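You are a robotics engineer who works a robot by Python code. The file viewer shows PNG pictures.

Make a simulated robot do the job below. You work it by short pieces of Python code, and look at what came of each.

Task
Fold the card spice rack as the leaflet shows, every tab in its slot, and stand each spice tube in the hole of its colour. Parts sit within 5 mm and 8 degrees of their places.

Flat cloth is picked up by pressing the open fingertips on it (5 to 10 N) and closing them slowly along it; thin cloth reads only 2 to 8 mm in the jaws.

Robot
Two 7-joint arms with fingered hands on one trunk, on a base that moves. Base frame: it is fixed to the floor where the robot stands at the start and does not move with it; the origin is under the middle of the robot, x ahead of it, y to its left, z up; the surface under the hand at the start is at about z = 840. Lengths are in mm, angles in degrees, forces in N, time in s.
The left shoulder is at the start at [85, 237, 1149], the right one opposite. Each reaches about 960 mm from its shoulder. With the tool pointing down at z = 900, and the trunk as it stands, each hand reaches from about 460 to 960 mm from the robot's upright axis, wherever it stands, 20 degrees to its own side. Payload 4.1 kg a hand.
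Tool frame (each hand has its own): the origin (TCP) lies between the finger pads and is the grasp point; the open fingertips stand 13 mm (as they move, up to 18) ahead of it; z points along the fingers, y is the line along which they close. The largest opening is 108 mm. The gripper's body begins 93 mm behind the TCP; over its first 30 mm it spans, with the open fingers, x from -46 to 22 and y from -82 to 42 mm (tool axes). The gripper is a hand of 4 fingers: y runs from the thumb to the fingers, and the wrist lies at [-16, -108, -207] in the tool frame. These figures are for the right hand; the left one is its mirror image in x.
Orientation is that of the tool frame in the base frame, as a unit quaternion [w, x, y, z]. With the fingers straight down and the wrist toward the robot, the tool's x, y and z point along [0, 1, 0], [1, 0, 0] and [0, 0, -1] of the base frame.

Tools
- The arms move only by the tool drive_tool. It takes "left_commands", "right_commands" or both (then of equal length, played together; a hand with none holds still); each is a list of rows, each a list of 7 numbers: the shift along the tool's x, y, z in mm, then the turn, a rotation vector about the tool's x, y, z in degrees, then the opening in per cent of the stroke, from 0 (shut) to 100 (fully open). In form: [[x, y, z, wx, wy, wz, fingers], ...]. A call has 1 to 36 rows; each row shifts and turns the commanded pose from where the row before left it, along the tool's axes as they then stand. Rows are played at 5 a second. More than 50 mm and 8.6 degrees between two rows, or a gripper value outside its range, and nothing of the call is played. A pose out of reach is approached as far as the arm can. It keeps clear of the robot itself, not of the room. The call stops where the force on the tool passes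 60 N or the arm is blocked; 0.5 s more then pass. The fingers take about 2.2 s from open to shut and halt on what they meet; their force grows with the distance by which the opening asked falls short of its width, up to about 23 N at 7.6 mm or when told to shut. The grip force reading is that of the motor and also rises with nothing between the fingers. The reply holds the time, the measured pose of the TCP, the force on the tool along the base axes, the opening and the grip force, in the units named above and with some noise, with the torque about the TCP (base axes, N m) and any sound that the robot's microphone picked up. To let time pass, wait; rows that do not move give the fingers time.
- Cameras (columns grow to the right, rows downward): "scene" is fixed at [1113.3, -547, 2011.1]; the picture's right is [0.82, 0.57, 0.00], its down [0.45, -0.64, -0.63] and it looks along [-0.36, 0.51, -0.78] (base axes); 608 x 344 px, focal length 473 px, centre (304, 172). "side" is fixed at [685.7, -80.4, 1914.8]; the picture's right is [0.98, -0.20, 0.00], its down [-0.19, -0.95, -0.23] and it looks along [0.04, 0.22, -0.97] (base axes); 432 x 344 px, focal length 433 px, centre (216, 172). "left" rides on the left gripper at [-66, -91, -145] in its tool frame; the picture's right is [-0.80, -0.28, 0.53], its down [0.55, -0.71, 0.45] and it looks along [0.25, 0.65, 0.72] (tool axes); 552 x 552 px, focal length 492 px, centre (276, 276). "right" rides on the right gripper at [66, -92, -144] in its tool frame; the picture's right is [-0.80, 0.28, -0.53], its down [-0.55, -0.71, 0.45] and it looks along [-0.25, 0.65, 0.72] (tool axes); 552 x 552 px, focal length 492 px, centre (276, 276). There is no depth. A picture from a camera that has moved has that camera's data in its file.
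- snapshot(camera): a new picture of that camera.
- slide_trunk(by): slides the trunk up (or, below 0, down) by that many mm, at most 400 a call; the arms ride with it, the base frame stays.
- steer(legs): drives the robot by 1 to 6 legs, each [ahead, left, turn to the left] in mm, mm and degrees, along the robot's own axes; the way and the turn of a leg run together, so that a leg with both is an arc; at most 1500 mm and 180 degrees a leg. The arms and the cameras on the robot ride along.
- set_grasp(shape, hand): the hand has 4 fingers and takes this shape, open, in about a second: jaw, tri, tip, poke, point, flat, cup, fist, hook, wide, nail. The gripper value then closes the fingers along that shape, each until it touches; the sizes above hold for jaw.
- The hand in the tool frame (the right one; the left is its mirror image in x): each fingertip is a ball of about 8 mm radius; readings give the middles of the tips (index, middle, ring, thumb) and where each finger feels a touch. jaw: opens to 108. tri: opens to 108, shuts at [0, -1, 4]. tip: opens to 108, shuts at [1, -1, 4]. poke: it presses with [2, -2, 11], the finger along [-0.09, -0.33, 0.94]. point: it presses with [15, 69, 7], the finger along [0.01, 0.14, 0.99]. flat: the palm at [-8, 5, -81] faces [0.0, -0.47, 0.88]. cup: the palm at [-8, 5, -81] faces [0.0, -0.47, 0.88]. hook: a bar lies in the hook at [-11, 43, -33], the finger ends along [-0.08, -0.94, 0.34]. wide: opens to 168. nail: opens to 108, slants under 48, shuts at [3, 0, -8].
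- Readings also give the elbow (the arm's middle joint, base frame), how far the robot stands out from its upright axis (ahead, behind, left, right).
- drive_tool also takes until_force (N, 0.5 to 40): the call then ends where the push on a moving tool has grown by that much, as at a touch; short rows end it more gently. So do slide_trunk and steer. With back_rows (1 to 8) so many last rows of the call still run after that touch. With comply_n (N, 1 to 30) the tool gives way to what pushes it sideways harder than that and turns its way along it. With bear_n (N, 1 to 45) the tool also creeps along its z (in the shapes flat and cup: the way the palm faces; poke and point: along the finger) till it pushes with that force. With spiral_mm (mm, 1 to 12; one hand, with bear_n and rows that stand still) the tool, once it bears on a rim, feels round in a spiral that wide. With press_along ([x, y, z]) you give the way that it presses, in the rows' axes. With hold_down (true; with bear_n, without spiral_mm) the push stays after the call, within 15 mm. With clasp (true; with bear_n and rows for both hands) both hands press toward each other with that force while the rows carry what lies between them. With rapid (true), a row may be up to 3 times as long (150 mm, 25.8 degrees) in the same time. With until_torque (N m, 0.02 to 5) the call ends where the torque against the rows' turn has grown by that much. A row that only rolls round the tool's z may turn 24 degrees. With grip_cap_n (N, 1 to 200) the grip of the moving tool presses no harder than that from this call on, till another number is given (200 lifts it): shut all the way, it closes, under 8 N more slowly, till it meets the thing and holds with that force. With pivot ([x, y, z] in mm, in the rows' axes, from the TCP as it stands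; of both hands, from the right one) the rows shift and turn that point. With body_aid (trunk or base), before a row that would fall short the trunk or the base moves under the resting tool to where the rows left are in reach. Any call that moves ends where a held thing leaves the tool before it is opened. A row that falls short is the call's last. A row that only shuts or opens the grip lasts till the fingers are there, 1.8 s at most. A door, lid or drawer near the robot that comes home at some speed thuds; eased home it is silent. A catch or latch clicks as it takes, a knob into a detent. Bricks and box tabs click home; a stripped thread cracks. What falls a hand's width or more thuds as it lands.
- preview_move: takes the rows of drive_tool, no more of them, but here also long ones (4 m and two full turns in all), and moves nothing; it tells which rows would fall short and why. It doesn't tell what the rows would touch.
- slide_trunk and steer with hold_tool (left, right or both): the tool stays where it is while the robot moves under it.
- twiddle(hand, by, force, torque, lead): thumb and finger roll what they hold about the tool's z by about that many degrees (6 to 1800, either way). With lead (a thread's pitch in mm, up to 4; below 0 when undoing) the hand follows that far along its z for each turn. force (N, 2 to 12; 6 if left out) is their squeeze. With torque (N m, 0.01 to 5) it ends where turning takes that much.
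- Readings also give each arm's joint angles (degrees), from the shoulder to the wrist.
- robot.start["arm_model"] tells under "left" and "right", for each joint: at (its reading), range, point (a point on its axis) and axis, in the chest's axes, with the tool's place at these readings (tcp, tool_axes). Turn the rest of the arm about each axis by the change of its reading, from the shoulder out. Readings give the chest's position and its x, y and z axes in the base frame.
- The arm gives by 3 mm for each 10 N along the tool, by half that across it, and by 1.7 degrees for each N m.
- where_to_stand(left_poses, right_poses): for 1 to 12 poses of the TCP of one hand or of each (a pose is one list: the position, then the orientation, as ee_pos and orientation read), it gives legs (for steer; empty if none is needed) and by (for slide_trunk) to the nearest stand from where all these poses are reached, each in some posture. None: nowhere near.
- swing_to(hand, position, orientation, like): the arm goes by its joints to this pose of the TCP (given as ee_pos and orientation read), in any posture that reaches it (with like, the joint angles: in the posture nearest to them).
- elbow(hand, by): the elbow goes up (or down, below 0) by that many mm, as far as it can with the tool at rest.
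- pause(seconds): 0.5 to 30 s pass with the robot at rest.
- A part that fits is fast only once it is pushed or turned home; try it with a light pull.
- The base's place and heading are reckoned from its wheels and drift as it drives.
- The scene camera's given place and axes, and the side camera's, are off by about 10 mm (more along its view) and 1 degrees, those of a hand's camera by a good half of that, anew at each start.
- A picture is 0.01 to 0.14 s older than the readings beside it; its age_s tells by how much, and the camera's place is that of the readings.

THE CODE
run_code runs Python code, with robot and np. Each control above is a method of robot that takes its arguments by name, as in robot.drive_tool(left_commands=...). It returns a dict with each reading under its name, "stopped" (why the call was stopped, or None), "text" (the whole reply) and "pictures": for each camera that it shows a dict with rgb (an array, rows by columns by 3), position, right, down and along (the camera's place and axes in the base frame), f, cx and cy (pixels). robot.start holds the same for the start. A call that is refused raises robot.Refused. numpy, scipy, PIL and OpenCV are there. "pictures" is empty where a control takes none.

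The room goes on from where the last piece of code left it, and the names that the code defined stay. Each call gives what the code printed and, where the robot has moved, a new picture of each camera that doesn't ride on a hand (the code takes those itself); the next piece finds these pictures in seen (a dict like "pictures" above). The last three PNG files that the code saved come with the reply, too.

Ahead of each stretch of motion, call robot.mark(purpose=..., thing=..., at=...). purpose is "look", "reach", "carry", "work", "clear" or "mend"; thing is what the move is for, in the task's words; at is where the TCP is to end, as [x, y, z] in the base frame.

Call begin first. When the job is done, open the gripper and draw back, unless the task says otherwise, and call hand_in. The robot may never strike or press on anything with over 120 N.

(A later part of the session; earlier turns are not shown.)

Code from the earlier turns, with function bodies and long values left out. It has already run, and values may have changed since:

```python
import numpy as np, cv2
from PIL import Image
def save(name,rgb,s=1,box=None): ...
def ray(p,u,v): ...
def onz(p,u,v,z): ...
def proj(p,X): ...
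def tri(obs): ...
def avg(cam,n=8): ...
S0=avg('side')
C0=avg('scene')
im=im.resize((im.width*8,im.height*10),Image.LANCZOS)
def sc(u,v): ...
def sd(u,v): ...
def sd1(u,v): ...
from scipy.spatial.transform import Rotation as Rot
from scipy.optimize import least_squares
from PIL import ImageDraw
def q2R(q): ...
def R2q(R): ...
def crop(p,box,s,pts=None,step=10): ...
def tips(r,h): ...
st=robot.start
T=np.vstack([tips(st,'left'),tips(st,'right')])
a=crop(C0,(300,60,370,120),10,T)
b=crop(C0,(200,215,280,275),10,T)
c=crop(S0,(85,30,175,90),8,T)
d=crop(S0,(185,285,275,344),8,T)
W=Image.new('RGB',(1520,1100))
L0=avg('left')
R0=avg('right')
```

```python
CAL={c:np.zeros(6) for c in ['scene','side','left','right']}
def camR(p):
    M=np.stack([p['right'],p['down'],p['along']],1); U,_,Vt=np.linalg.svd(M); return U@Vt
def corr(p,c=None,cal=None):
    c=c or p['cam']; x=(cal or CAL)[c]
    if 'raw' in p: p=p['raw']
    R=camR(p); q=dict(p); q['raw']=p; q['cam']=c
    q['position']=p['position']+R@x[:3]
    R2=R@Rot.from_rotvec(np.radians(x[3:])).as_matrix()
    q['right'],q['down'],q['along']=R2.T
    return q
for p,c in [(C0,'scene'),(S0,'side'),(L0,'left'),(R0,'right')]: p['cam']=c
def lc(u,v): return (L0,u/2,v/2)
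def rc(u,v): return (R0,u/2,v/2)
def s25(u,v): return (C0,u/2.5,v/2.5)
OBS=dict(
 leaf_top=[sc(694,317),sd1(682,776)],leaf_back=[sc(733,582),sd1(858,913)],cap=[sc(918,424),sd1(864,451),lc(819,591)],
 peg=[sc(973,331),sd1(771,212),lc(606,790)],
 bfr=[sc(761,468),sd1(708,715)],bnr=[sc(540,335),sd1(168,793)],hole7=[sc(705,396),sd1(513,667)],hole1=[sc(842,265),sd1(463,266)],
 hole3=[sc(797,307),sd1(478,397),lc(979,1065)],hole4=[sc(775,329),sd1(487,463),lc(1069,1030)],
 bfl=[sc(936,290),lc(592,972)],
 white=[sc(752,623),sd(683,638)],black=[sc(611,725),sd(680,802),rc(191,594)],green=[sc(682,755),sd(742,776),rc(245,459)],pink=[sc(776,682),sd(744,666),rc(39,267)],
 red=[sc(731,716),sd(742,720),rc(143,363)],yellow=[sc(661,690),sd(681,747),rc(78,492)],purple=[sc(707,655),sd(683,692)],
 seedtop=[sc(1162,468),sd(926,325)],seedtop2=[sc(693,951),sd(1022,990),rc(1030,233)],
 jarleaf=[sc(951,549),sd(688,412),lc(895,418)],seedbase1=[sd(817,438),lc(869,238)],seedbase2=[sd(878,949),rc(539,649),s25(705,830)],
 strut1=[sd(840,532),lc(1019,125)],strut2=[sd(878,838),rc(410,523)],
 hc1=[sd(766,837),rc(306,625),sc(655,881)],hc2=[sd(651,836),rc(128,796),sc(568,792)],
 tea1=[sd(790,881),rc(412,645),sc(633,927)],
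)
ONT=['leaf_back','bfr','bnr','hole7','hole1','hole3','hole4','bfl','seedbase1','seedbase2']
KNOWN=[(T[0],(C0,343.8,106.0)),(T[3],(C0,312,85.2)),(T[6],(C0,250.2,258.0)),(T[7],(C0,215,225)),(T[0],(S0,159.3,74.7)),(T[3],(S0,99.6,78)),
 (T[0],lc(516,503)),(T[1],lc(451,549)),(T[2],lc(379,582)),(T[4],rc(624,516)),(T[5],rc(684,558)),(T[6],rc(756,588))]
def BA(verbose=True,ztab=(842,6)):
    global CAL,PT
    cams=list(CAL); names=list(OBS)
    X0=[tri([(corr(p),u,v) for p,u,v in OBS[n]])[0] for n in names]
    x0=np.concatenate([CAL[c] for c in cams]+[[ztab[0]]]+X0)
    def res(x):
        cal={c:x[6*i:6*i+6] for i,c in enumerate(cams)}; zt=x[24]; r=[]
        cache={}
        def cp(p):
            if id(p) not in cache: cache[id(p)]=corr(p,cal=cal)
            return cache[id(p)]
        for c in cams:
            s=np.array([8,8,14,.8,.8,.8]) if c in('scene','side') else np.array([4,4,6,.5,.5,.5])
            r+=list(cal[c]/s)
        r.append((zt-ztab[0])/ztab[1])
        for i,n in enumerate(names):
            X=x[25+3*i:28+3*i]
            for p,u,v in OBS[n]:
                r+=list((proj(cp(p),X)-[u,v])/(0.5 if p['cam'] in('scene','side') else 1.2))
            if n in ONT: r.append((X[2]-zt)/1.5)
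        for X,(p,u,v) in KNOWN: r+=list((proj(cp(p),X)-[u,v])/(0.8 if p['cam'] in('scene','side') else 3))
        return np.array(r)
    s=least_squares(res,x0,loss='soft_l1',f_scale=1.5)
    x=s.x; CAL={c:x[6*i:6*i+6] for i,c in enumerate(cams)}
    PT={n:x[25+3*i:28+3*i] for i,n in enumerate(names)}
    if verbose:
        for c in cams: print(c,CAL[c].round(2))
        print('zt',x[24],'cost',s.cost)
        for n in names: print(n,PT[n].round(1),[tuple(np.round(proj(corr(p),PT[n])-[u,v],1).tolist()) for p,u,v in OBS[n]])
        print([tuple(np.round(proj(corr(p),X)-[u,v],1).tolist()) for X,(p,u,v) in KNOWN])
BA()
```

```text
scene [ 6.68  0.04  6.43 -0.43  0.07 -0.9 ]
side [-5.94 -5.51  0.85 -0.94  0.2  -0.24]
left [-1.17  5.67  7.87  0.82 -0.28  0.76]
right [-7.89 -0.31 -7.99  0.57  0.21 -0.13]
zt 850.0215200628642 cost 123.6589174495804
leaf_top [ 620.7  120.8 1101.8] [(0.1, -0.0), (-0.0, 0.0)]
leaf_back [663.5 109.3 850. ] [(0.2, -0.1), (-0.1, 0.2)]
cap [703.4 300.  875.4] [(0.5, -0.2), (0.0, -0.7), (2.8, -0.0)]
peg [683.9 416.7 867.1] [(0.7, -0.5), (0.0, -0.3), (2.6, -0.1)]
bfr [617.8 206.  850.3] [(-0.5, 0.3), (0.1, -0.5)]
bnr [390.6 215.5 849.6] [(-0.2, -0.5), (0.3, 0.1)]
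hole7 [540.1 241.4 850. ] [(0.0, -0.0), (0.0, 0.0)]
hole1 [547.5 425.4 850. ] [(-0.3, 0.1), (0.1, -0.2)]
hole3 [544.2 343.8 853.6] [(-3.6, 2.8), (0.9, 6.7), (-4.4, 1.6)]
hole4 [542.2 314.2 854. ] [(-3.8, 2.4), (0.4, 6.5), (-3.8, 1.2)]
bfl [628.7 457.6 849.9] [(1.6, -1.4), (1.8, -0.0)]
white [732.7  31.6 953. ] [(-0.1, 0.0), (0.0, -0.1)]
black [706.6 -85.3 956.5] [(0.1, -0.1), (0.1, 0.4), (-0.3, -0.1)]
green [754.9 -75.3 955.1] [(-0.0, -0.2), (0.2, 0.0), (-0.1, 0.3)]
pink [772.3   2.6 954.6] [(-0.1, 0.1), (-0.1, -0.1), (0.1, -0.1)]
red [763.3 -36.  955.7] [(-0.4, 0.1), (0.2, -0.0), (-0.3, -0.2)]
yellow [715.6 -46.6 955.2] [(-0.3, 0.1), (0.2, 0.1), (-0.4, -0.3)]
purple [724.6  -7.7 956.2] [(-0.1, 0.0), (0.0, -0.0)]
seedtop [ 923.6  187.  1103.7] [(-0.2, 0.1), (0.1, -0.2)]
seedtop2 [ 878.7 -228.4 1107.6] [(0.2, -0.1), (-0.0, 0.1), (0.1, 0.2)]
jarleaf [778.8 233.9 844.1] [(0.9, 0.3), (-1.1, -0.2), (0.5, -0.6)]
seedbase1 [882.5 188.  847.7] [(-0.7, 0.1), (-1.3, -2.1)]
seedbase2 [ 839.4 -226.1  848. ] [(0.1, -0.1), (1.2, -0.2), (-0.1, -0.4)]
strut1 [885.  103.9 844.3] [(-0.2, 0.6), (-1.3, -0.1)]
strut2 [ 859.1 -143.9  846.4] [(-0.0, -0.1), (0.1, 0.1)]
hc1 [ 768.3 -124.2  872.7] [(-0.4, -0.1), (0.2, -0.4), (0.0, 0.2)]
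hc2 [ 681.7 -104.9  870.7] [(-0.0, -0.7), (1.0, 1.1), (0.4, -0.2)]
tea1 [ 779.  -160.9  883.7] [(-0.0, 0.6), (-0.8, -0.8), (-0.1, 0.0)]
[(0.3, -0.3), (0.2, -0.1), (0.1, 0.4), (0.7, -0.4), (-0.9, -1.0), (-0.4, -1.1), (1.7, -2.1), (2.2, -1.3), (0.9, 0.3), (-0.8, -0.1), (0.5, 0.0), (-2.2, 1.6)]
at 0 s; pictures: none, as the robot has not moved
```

```python
del OBS['hole3']
OBS['hole4']=[sc(775,329),sd1(487,463),lc(979,1065)]
OBS['hole5']=[sc(752,351),sd1(496,531),lc(1069,1030)]
ONT=['leaf_back','bfr','bnr','hole7','hole1','hole5','hole4','bfl','seedbase1','seedbase2']
BA()
Sc=corr(S0);Cc=corr(C0)
print('leaf',onz(Cc,120+108/4,60+769/4,843),onz(Cc,120+275/4,60+960/4,843),onz(Sc,350/3,585/3,843))
print('edge',onz(Sc,160/3,290/3,843),onz(Sc,228/3,1000/3,843),onz(Cc,897/2.5,106/2.5,843),onz(Cc,108/2.5,782/2.5,843),onz(Cc,1513/2.5,385/2.5,843))
print('bowl',tri([(Cc,120+1040/4,60+130/4),(Sc,419/3,10/3)]))
print('base front',onz(Sc,200/3,650/3,300),onz(Sc,200/3,650/3,400))
```

```text
scene [ 5.91  2.86  5.8  -0.29  0.13 -0.83]
side [-0.68 -2.26 -0.72 -0.7  -0.14 -0.12]
left [ 0.26  1.35  3.82 -0.11 -0.39 -0.33]
right [-6.65 -1.   -8.64  0.32 -0.19 -0.08]
zt 844.8733522738758 cost 19.007683092989982
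leaf_top [ 620.8  121.4 1101.7] [(0.1, -0.0), (-0.0, 0.0)]
leaf_back [662.  112.2 845.2] [(0.2, 0.2), (-0.2, 0.0)]
cap [702.6 300.  876.2] [(0.1, -0.2), (0.2, 0.0), (0.4, 0.2)]
peg [682.5 419.1 863.4] [(0.3, -0.1), (-0.1, 0.5), (-0.4, 0.1)]
bfr [616.2 209.7 845.3] [(-0.5, 0.5), (0.0, -0.6)]
bnr [387.2 219.8 844.5] [(-0.3, -0.3), (0.3, -0.0)]
hole7 [537.9 245.6 845. ] [(0.0, 0.1), (-0.1, -0.0)]
hole1 [545.3 431.3 845. ] [(-0.3, 0.2), (0.1, -0.2)]
hole4 [541.6 337.5 845.3] [(-0.2, 0.2), (0.1, 0.2), (-0.4, 0.3)]
bfl [625.2 458.3 844.6] [(0.4, -0.6), (0.8, -0.1)]
white [732.3  32.6 951.7] [(-0.1, 0.0), (0.0, -0.1)]
black [706.1 -84.6 955.5] [(0.1, -0.1), (0.1, 0.4), (-0.4, -0.1)]
green [754.4 -74.6 954.1] [(-0.0, -0.2), (0.3, 0.0), (-0.1, 0.3)]
pink [772.    3.6 953.7] [(-0.0, 0.0), (-0.1, -0.2), (0.3, 0.1)]
red [762.9 -35.2 954.8] [(-0.4, 0.0), (0.3, -0.1), (-0.2, -0.1)]
yellow [715.1 -45.7 954.2] [(-0.3, 0.1), (0.2, 0.0), (-0.3, -0.2)]
purple [724.1  -6.8 955. ] [(-0.1, 0.0), (0.0, -0.1)]
seedtop [ 924.2  187.  1103.6] [(-0.2, 0.1), (0.1, -0.2)]
seedtop2 [ 878.7 -228.6 1106.3] [(0.3, -0.0), (-0.1, 0.0), (0.2, 0.2)]
jarleaf [778.4 234.  845.3] [(0.7, 0.2), (-0.8, 0.3), (-0.3, -0.4)]
seedbase1 [883.9 189.8 844.8] [(-0.1, 0.2), (-0.4, -0.0)]
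seedbase2 [ 838.6 -225.4  844.2] [(0.1, -0.0), (0.4, 0.0), (-0.0, -0.2)]
strut1 [884.2 105.9 847.8] [(-0.0, 0.0), (-0.0, -0.0)]
strut2 [ 858.1 -142.9  844.2] [(-0.0, -0.0), (0.1, 0.0)]
hc1 [ 767.5 -123.3  870.8] [(-0.3, -0.0), (0.1, -0.5), (-0.0, 0.2)]
hc2 [ 680.6 -103.9  868.9] [(-0.0, -0.6), (0.8, 1.0), (0.3, -0.2)]
tea1 [ 778.1 -160.2  881.9] [(0.0, 0.7), (-1.0, -0.9), (-0.1, 0.0)]
hole5 [540.3 307.2 844.9] [(-0.0, 0.1), (-0.0, -0.1), (0.1, -0.0)]
[(-0.0, -0.1), (-0.1, 0.2), (0.1, 0.4), (0.7, -0.4), (-0.8, -0.2), (-0.0, -0.2), (0.2, 0.1), (0.9, -0.3), (0.1, 0.0), (-0.1, -0.7), (1.2, -0.7), (-1.5, 0.8)]
leaf [ 402.67450907 -266.87926622  843.        ] [ 593.46441446 -299.93180264  843.        ] [473.61528452 143.00161825 843.        ]
edge [348.55971171 435.49307596 843.        ] [ 331.5795967  -163.33568108  843.        ] [377.09648129 892.6739392  843.        ] [ 320.35441607 -539.36882753  843.        ] [1340.6856748  860.7221092  843.       ]
bowl (array([619.23857015, 626.81563046, 895.57075006]), [array([-0.1,  0.1]), array([ 0.1, -0.2])])
base front [171.11165685 210.50504761 300.        ] [202.93877469 192.63595398 400.        ]
at 0 s; pictures: none, as the robot has not moved
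```

```python
RD=np.array([[0,1,0],[1,0,0],[0,0,-1.]]).T
def Rz(a): return Rot.from_euler('z',a,degrees=True).as_matrix()
def Ry(a): return Rot.from_euler('y',a,degrees=True).as_matrix()
def Rx(a): return Rot.from_euler('x',a,degrees=True).as_matrix()
MOUNT={}
for h,p in [('left',L0),('right',R0)]:
    R=q2R(st[h+'_orientation']); t=np.array(st[h+'_ee_pos'])
    MOUNT[h]=(R.T@(p['position']-t),R.T@camR(p))
def vcam(h,t,R):
    o,M=MOUNT[h]; Q=R@M
    return dict(position=np.array(t)+R@o,right=Q[:,0],down=Q[:,1],along=Q[:,2],f=492.,cx=276.,cy=276.,cam=h)
LB0=np.array([474,143,845.]);LB1=np.array([403,-267,845.]);LT0=np.array([621,121,1102.]);LT1=LT0+LB1-LB0
def lf(a,b): return LT0+(LT1-LT0)*a+(LB0-LT0)*b
def simview(h,t,R,segs):
    im=Image.fromarray((R0 if h=='right' else L0)['rgb']).convert('L').convert('RGB'); d=ImageDraw.Draw(im); p=vcam(h,t,R)
    for a,b in segs:
        if (a-p['position'])@p['along']>20 and (b-p['position'])@p['along']>20:
            d.line([*proj(p,a),*proj(p,b)],fill=(255,0,0),width=2)
    return im
segs=[(lf(a,0),lf(a,1)) for a in np.linspace(0,1,5)]+[(lf(0,b),lf(1,b)) for b in (0,.1,.55,1)]
W=Image.new('RGB',(552*3,552*2))
for j,(R,t0) in enumerate([(Rz(-10)@Ry(-30)@RD,np.array([540,-470,1190.])),(Rz(-25)@Ry(-30)@Rx(25)@RD,np.array([540,-470,1190.]))]):
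    for i,f in enumerate([0.55,0.78,1.0]):
        W.paste(simview('right',t0+f*np.array([-170,340,0]),R,segs),(552*i,552*j))
W.save('a.png')
```

```text
at 0 s; pictures: a.png
```

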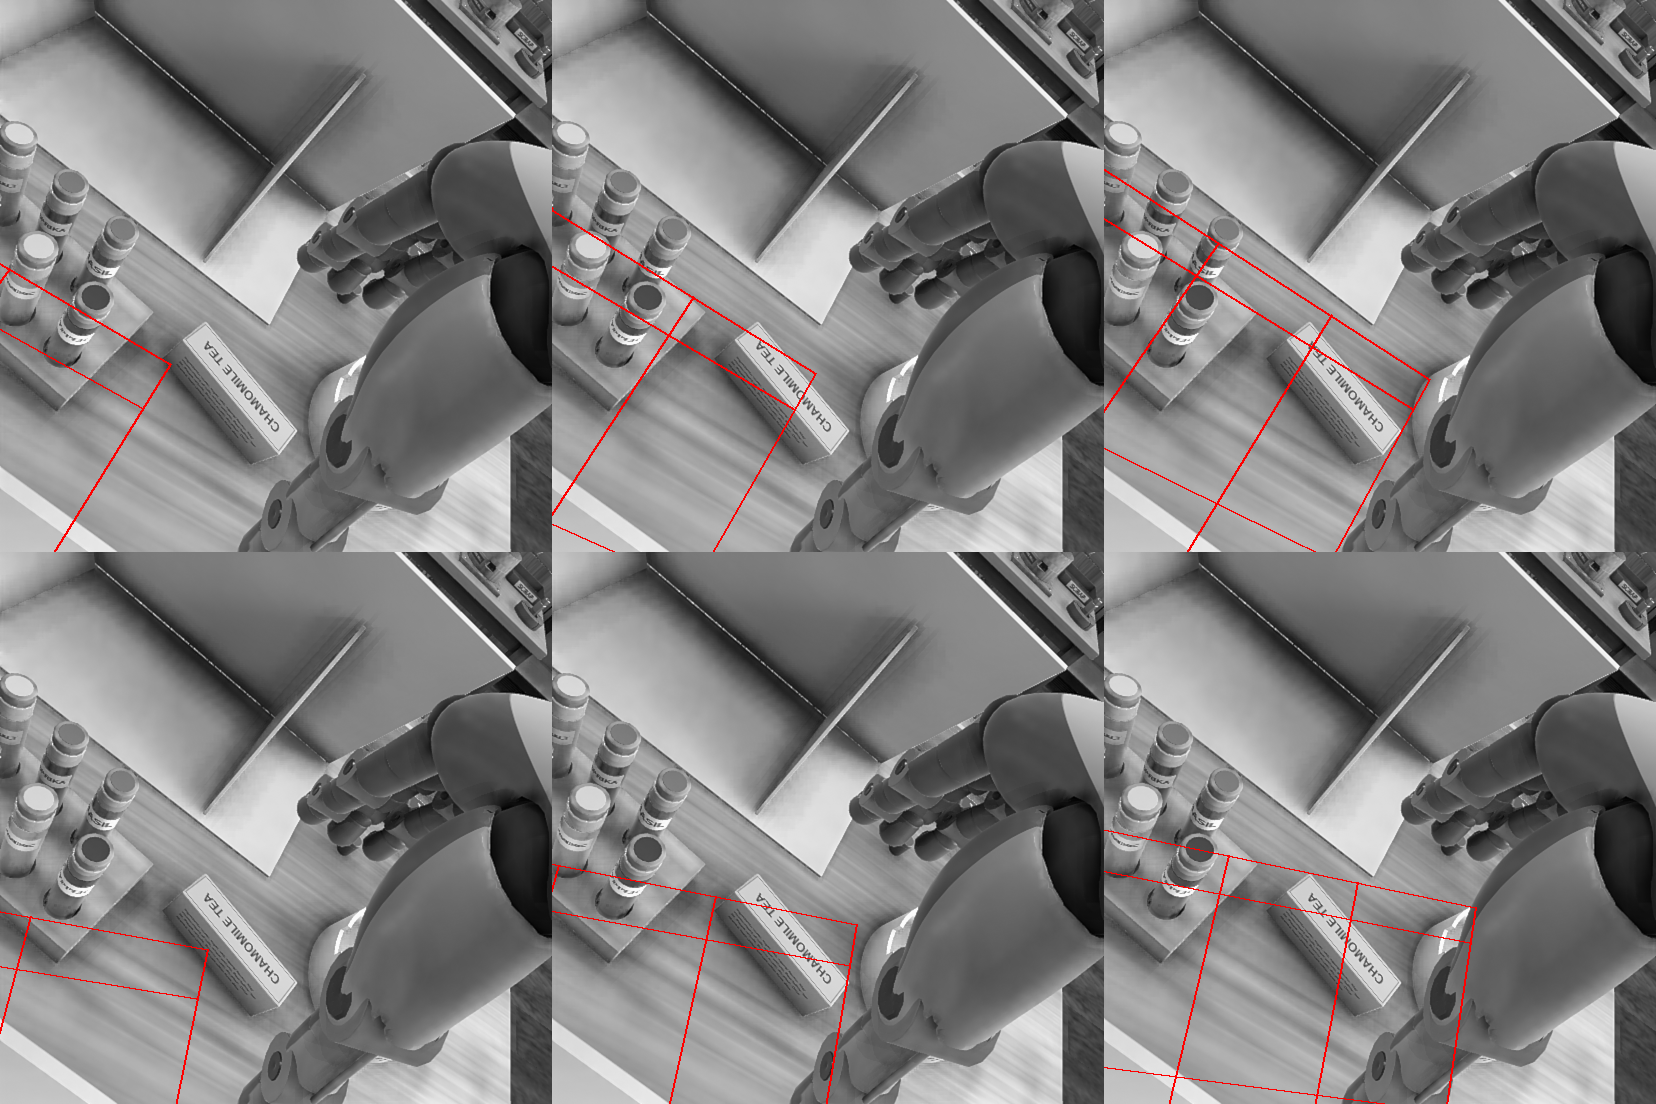

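```python
W=Image.new('RGB',(552*3,552*2))
for j,(R,t0) in enumerate([(RD,np.array([500,-400,1150.])),(Rz(0)@Ry(-8)@RD,np.array([490,-380,1130.]))]):
    for i,f in enumerate([0.55,0.78,1.0]):
        W.paste(simview('right',t0+f*np.array([-170,340,0]),R,segs),(552*i,552*j))
W.save('a.png')
from scipy.spatial.transform import Slerp
STATE=dict(st)
def upd(r):
    for k,v in r.items():
        if k not in('pictures',): STATE[k]=v
    return r
def pose(h): return np.array(STATE[h+'_ee_pos'],float),q2R(STATE[h+'_orientation'])
def rows_from(p0,R0_,wps,grip):
    rows=[];p,R=np.array(p0,float),R0_
    for i,(q,Q) in enumerate(wps):
        g=grip[i] if hasattr(grip,'__len__') else grip
        rows.append([*map(float,R.T@(np.array(q)-p)),*map(float,Rot.from_matrix(R.T@Q).as_rotvec(degrees=True)),float(g)]); p,R=np.array(q,float),Q
    return rows
def interp(p0,R0_,p1,R1,n):
    s=Slerp([0,1],Rot.from_matrix([R0_,R1]))
    return [(np.array(p0)+(np.array(p1)-p0)*t,s(t).as_matrix()) for t in np.linspace(0,1,n+1)[1:]]
def nsteps(p0,R0_,p1,R1,dmax=35,amax=7):
    return max(1,int(np.ceil(max(np.linalg.norm(np.array(p1)-p0)/dmax,np.degrees(Rot.from_matrix(R0_.T@R1).magnitude())/amax))))
def path(p0,R0_,keys,dmax=35,amax=7):
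    out=[];p,R=np.array(p0,float),R0_
    for q,Q in keys:
        out+=interp(p,R,q,Q,nsteps(p,R,q,Q,dmax,amax)); p,R=np.array(q,float),Q
    return out
p,R=pose('right')
w=path(p,R,[((665,-175,1130),R),((630,-230,1160),R),((490,-390,1150),Ry(-5)@RD)])
print(robot.preview_move(right_commands=rows_from(p,R,w,100))['text'])
```

```text
every row is in reach
right fingertips at the last pose, as now bent (base frame): [[549.0, -382.0, 1152.0], [550.0, -401.0, 1152.0], [549.0, -419.0, 1156.0], [427.0, -398.0, 1143.0]]
at 0 s; pictures: scene, side, a.png
```

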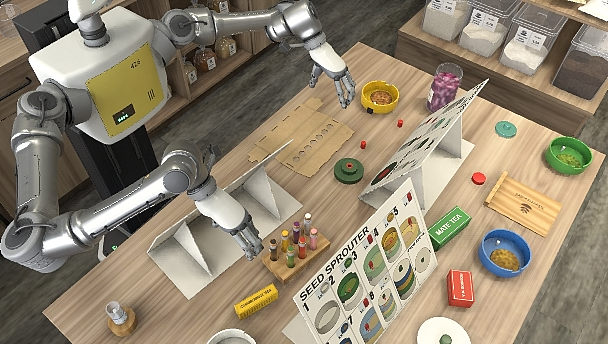

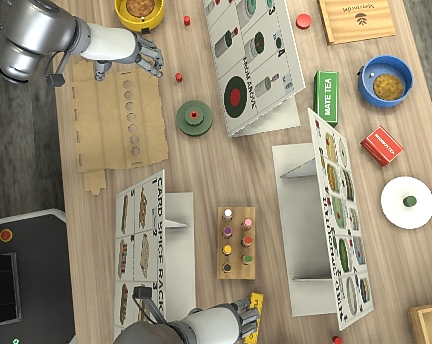

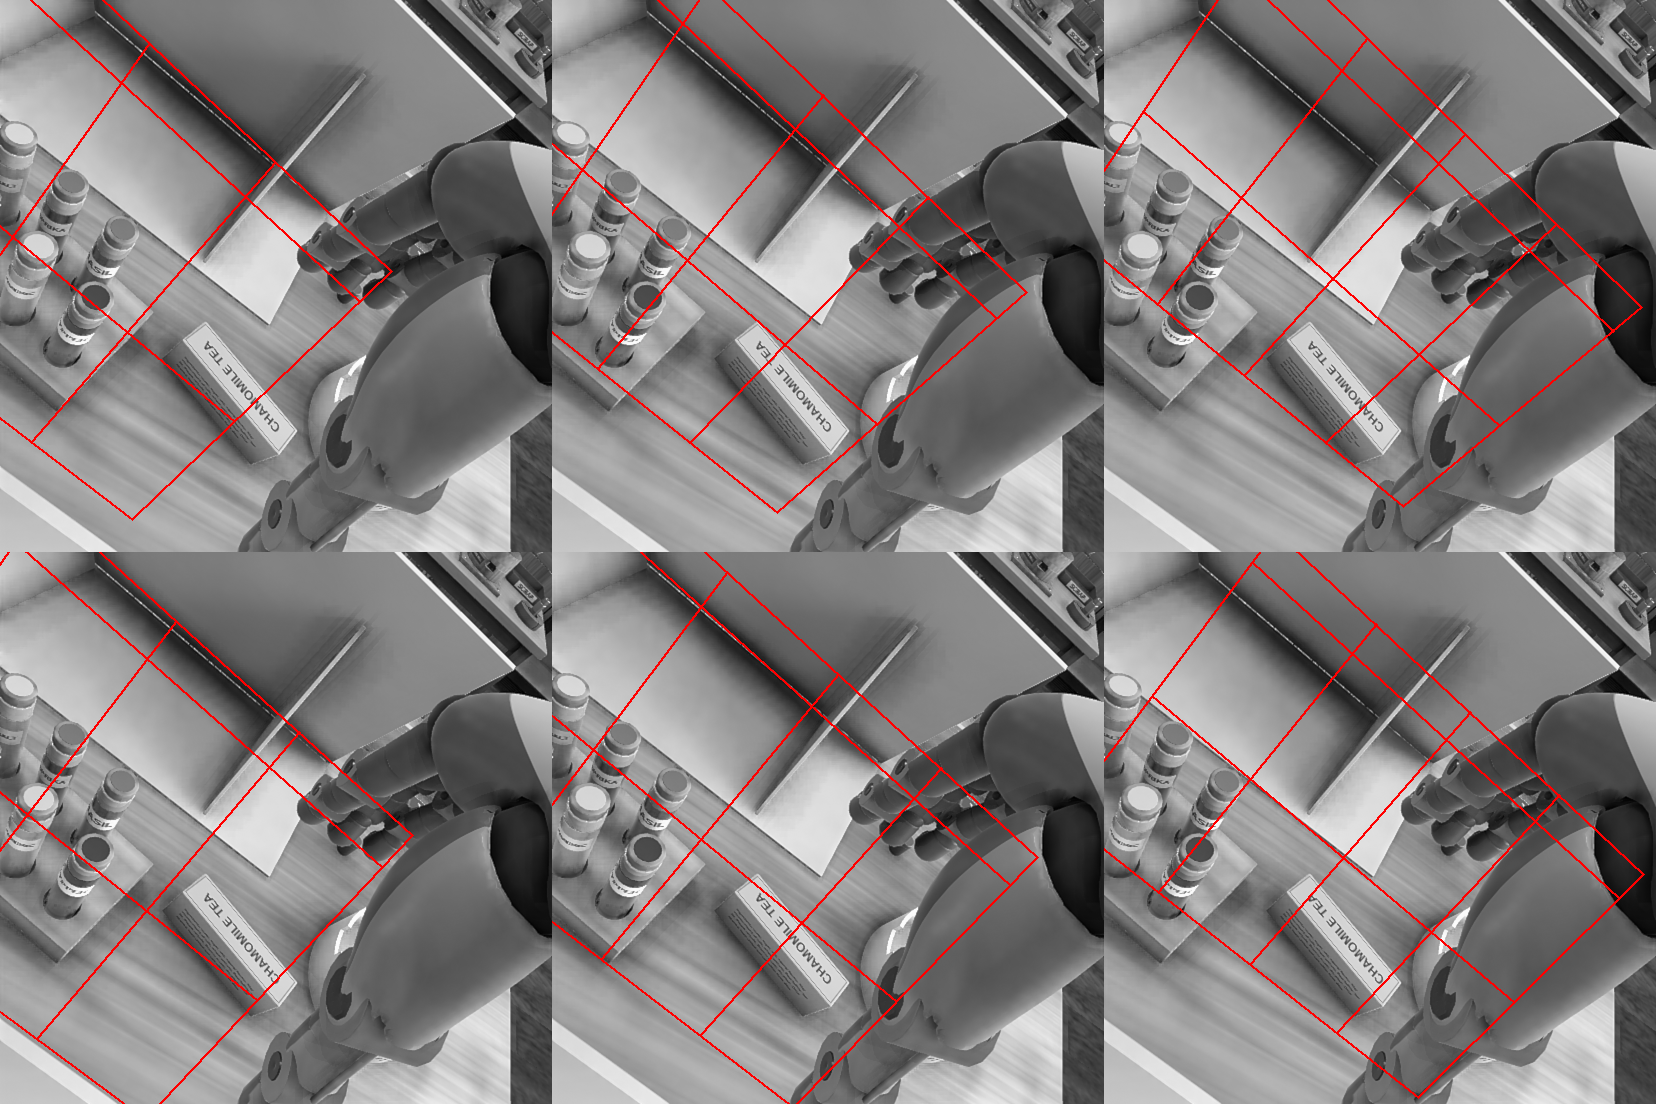

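```python
CMD={}
def brief(r,hs=('left','right')):
    print('t',r.get('time_s'),'stopped',r.get('stopped'))
    for h in hs:
        print(' ',h,r[h+'_ee_pos'],r[h+'_orientation'],'F',r[h+'_ft_force'],'w',r[h+'_width'],'g',r[h+'_grip_force'],'elb',r[h+'_elbow'])
def shot(c,n=4):
    p=avg(c,n); p['cam']=c; return p
p,R=pose('right')
w=path(p,R,[((665,-175,1130),R),((630,-230,1160),R),((490,-390,1145),Ry(-2)@RD)])
robot.mark(purpose='look',thing='leaflet',at=[490,-390,1145])
r=upd(robot.drive_tool(right_commands=rows_from(p,R,w,100))); print(r['text'])
robot.mark(purpose='look',thing='leaflet',at=[380,-210,1145])
r=upd(robot.steer(legs=[[-110,180,0]])); brief(r); print(r['robot x, y, heading'])
R1=shot('right'); save('a.png',R1['rgb'],2)
```

```text
time_s: 3.8
left_ee_pos: [581.2, 341.8, 1074.2]
left_orientation: [-0.002, 0.707, 0.707, -0.002]
left_ft_force: [-0.1, -0.1, 0.1]
left_wrist_torque: [0.01, 0.0, 0.02]
left_width: 107.8
left_grip_force: 0.1
left_shape: jaw
left_fingertips: [[-8.4, 61.4, 3.9], [9.5, 60.7, 3.3], [28.4, 62.4, 0.2], [7.1, -60.7, 1.5]]
left_joint angles: [44.4, 69.6, -15.6, 129.0, 66.0, -98.1, 53.9]
left_elbow: [274.9, 566.4, 1093.3]
right_ee_pos: [484.8, -390.4, 1150.2]
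right_orientation: [0.01, 0.707, 0.707, 0.012]
right_ft_force: [-0.4, -0.3, -0.3]
right_wrist_torque: [-0.02, -0.03, -0.01]
right_width: 107.7
right_grip_force: 0.1
right_shape: jaw
right_fingertips: [[8.8, 60.6, 3.7], [-10.3, 62.0, 4.2], [-27.9, 62.0, 0.2], [-6.4, -61.6, 1.9]]
right_joint angles: [45.2, 109.4, -21.1, 114.1, -81.6, 69.3, -148.9]
right_elbow: [104.5, -595.1, 1286.0]
right joints allow a turn about the tool's z of: [330.0, -10.0]
trunk travel left (down, up): [-650.0, 290.0]
robot x, y, heading: [-1.0, 1.3, -0.1]
stands out: [663.0, 289.0, 648.0, 677.0]
chest position: [3.9, -0.7, 1144.8]
chest axes: [[1.0, -0.0001, -0.0029], [0.0001, 1.0, 0.0002], [0.0029, -0.0002, 1.0]]
t 6.1 stopped None
  left [468.4, 526.3, 1075.2] [-0.001, 0.703, 0.712, -0.001] F [-0.4, 0.2, -0.2] w 107.8 g 0.0 elb [156.6, 749.5, 1093.6]
  right [381.5, -205.0, 1148.5] [0.011, 0.702, 0.712, 0.011] F [0.2, 0.0, 0.0] w 107.7 g 0.0 elb [2.8, -418.0, 1285.8]
[-108.5, 175.7, 0.7]
at 6 s; pictures: scene, side, a.png
```

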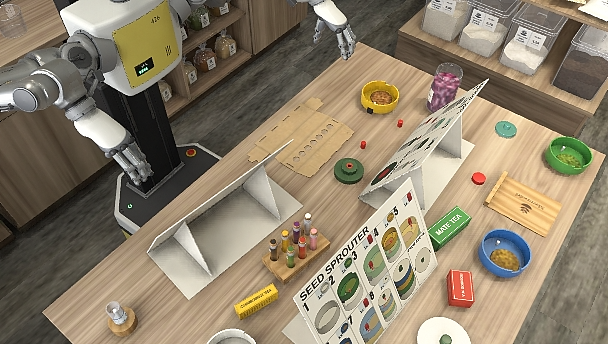

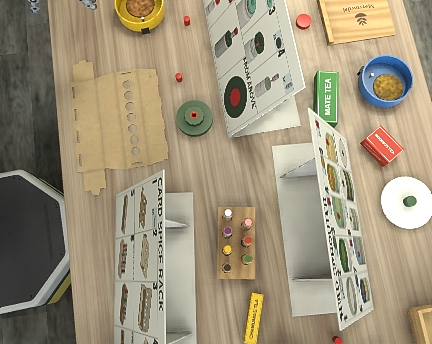

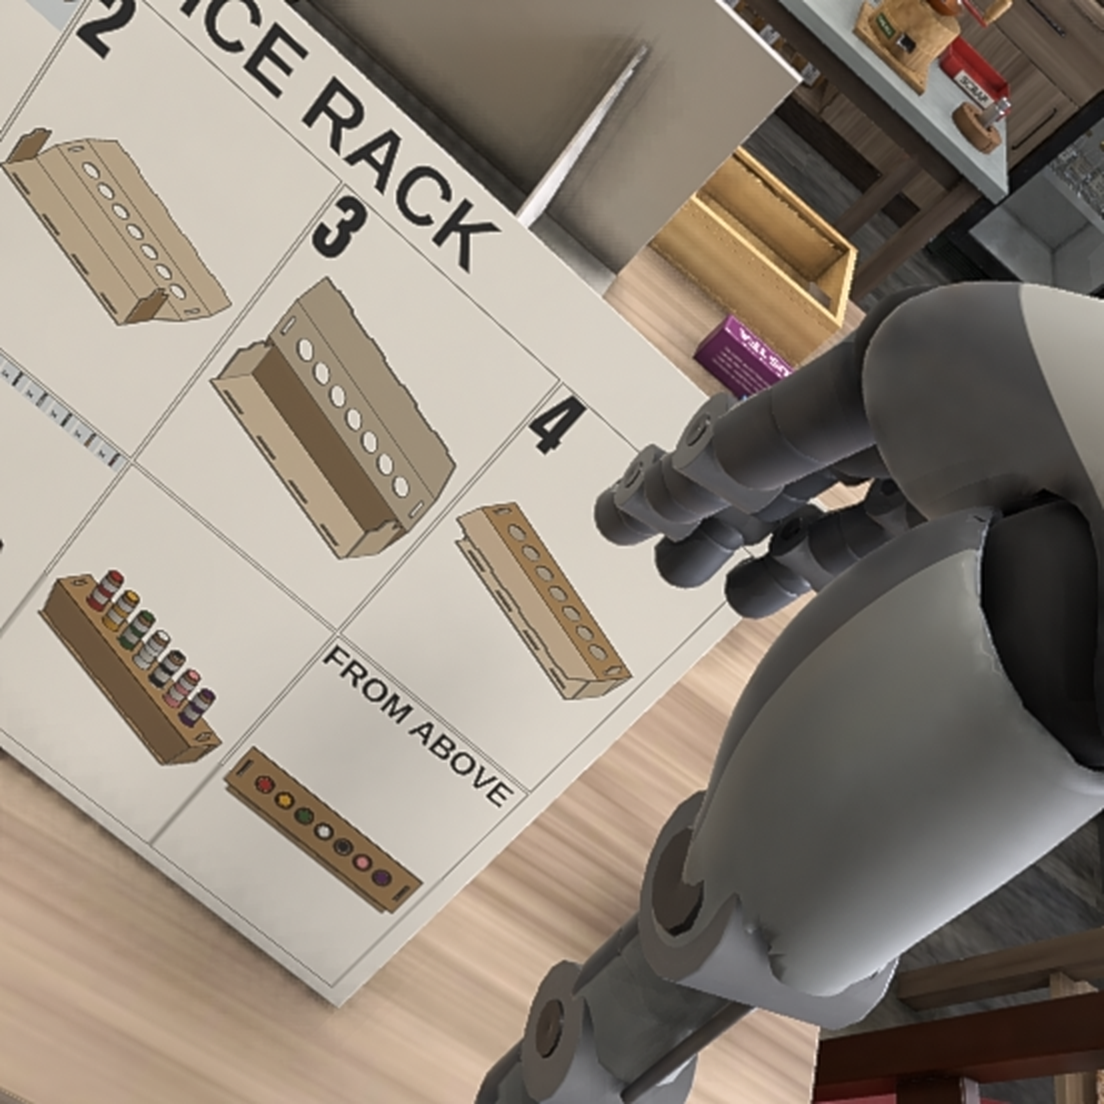

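```python
R1=shot('right',8)
def rectify(p,O,ex,ey,w,h,s):
    xs,ys=np.meshgrid(np.arange(int(w*s))/s,np.arange(int(h*s))/s)
    X=O+xs[...,None]*ex+ys[...,None]*ey
    uv=proj(corr(p),X).astype(np.float32)-0.5
    return cv2.remap(p['rgb'],uv[...,0],uv[...,1],cv2.INTER_CUBIC)
ex=(LT1-LT0)/np.linalg.norm(LT1-LT0); ey=(LB0-LT0); ey-=ex*(ey@ex); ey/=np.linalg.norm(ey)
Image.fromarray(rectify(R1,LT0+ex*90,ex,ey,340,300,4.5)).save('a.png')
S1=shot('side',8);C1=shot('scene',8)
robot.mark(purpose='reach',thing='card spice rack blank',at=[320,-45,1148])
r=upd(robot.steer(legs=[[-60,160,-0.7]])); brief(r); print(r['robot x, y, heading'])
R2=shot('right',8); save('b.png',R2['rgb'],2)
Image.fromarray(rectify(R2,LT0-ex*10,ex,ey,340,300,4.5)).save('c.png')
```

```text
t 8.0 stopped None
  left [409.4, 684.9, 1076.3] [0.0, 0.706, 0.708, -0.001] F [-0.4, 0.8, -0.6] w 107.8 g 0.0 elb [102.7, 908.1, 1093.9]
  right [315.2, -46.9, 1149.6] [0.011, 0.705, 0.709, 0.011] F [0.0, 0.0, 0.6] w 107.7 g 0.2 elb [-66.0, -254.4, 1288.2]
[-170.6, 340.7, 0.4]
at 8 s; pictures: scene, side, a.png, b.png, c.png
```

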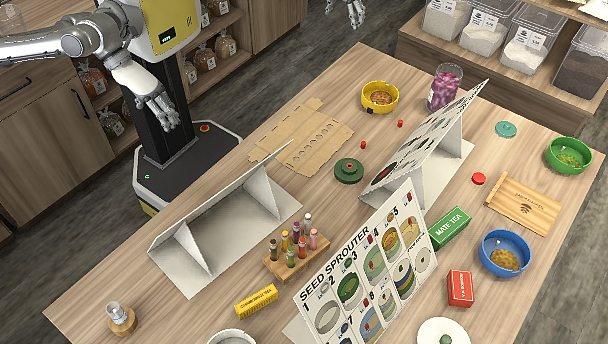

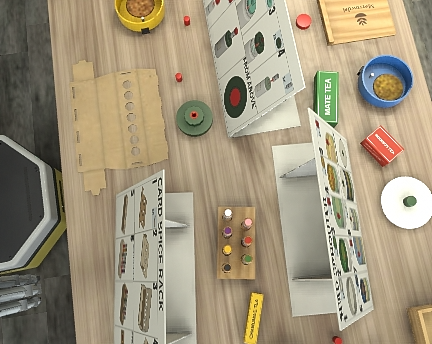

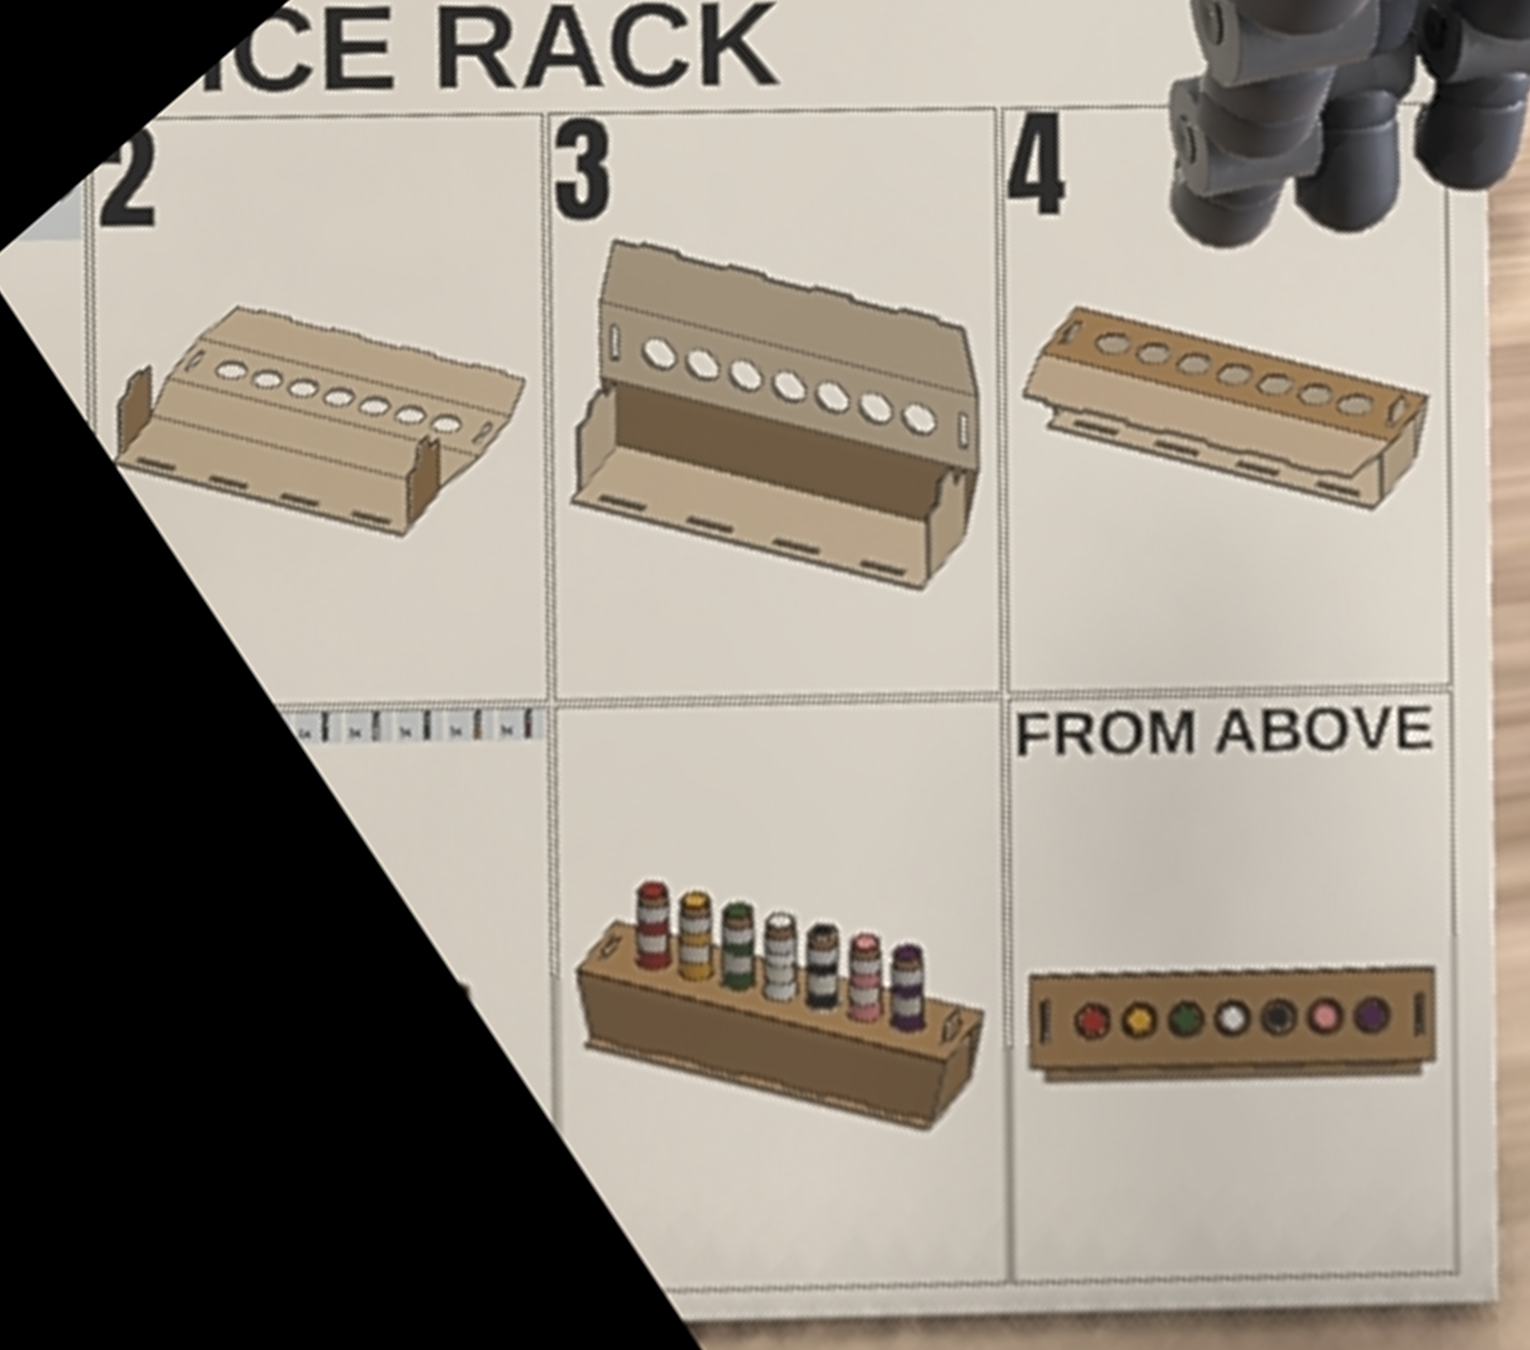

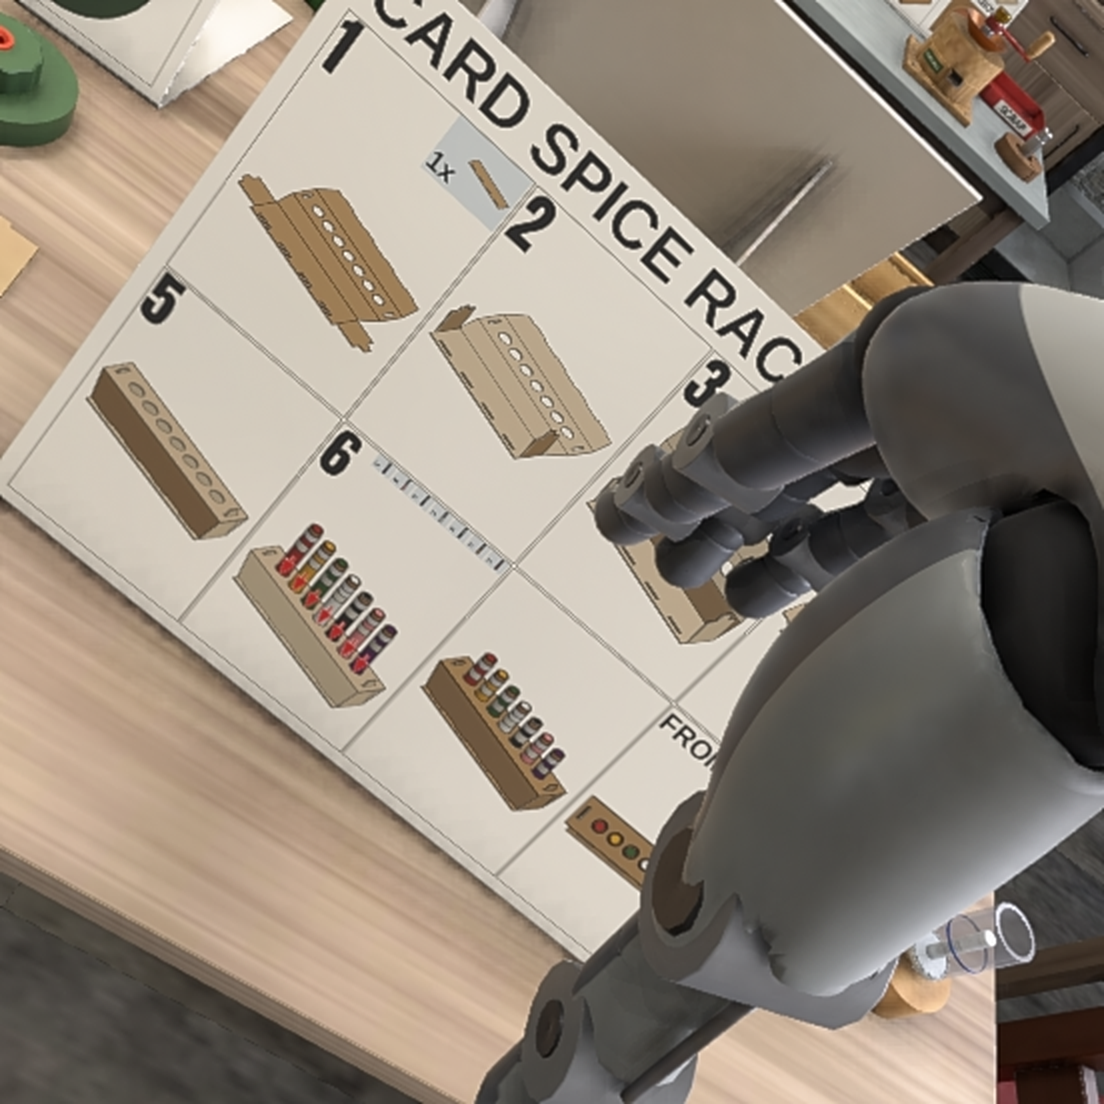

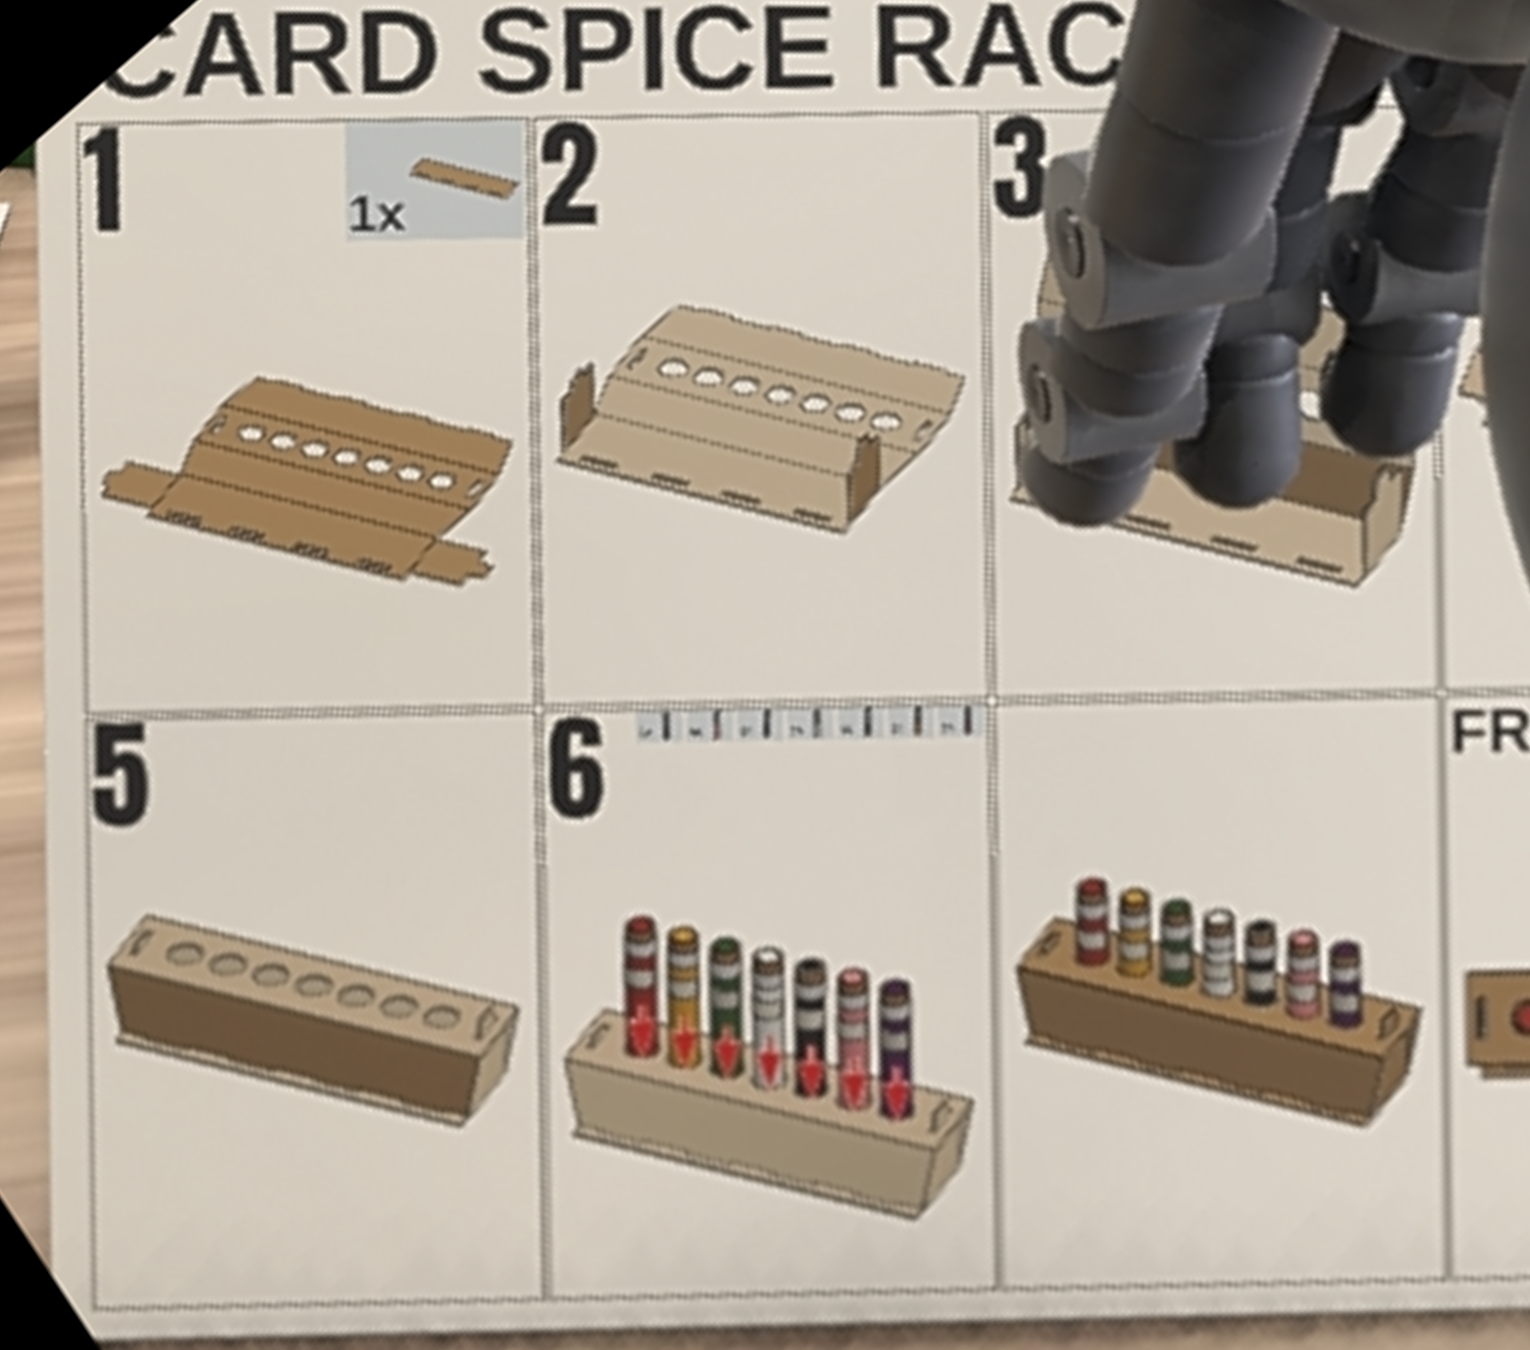

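```python
S2=shot('side',12);C2=shot('scene',12);L2=shot('left',4)
def topview(p,z,x0=330,x1=720,y0=130,y1=600,s=3,grid=20):
    # picture: up = +x, left = +y
    a=rectify(p,np.array([x1,y1,z],float),np.array([0,-1.,0]),np.array([-1.,0,0]),y1-y0,x1-x0,s)
    im=Image.fromarray(a); d=ImageDraw.Draw(im)
    for y in range((y0//grid+1)*grid,y1,grid):
        u=(y1-y)*s; d.line([u,0,u,8],fill=(255,0,0)); d.text((u+2,8),str(y),fill=(255,0,0))
    for x in range((x0//grid+1)*grid,x1,grid):
        v=(x1-x)*s; d.line([0,v,8,v],fill=(255,0,0)); d.text((10,v-5),str(x),fill=(255,0,0))
    return im
topview(S2,845).save('a.png'); topview(C2,845).save('b.png'); save('c.png',L2['rgb'],2)
```

```text
at 8 s; pictures: a.png, b.png, c.png
```

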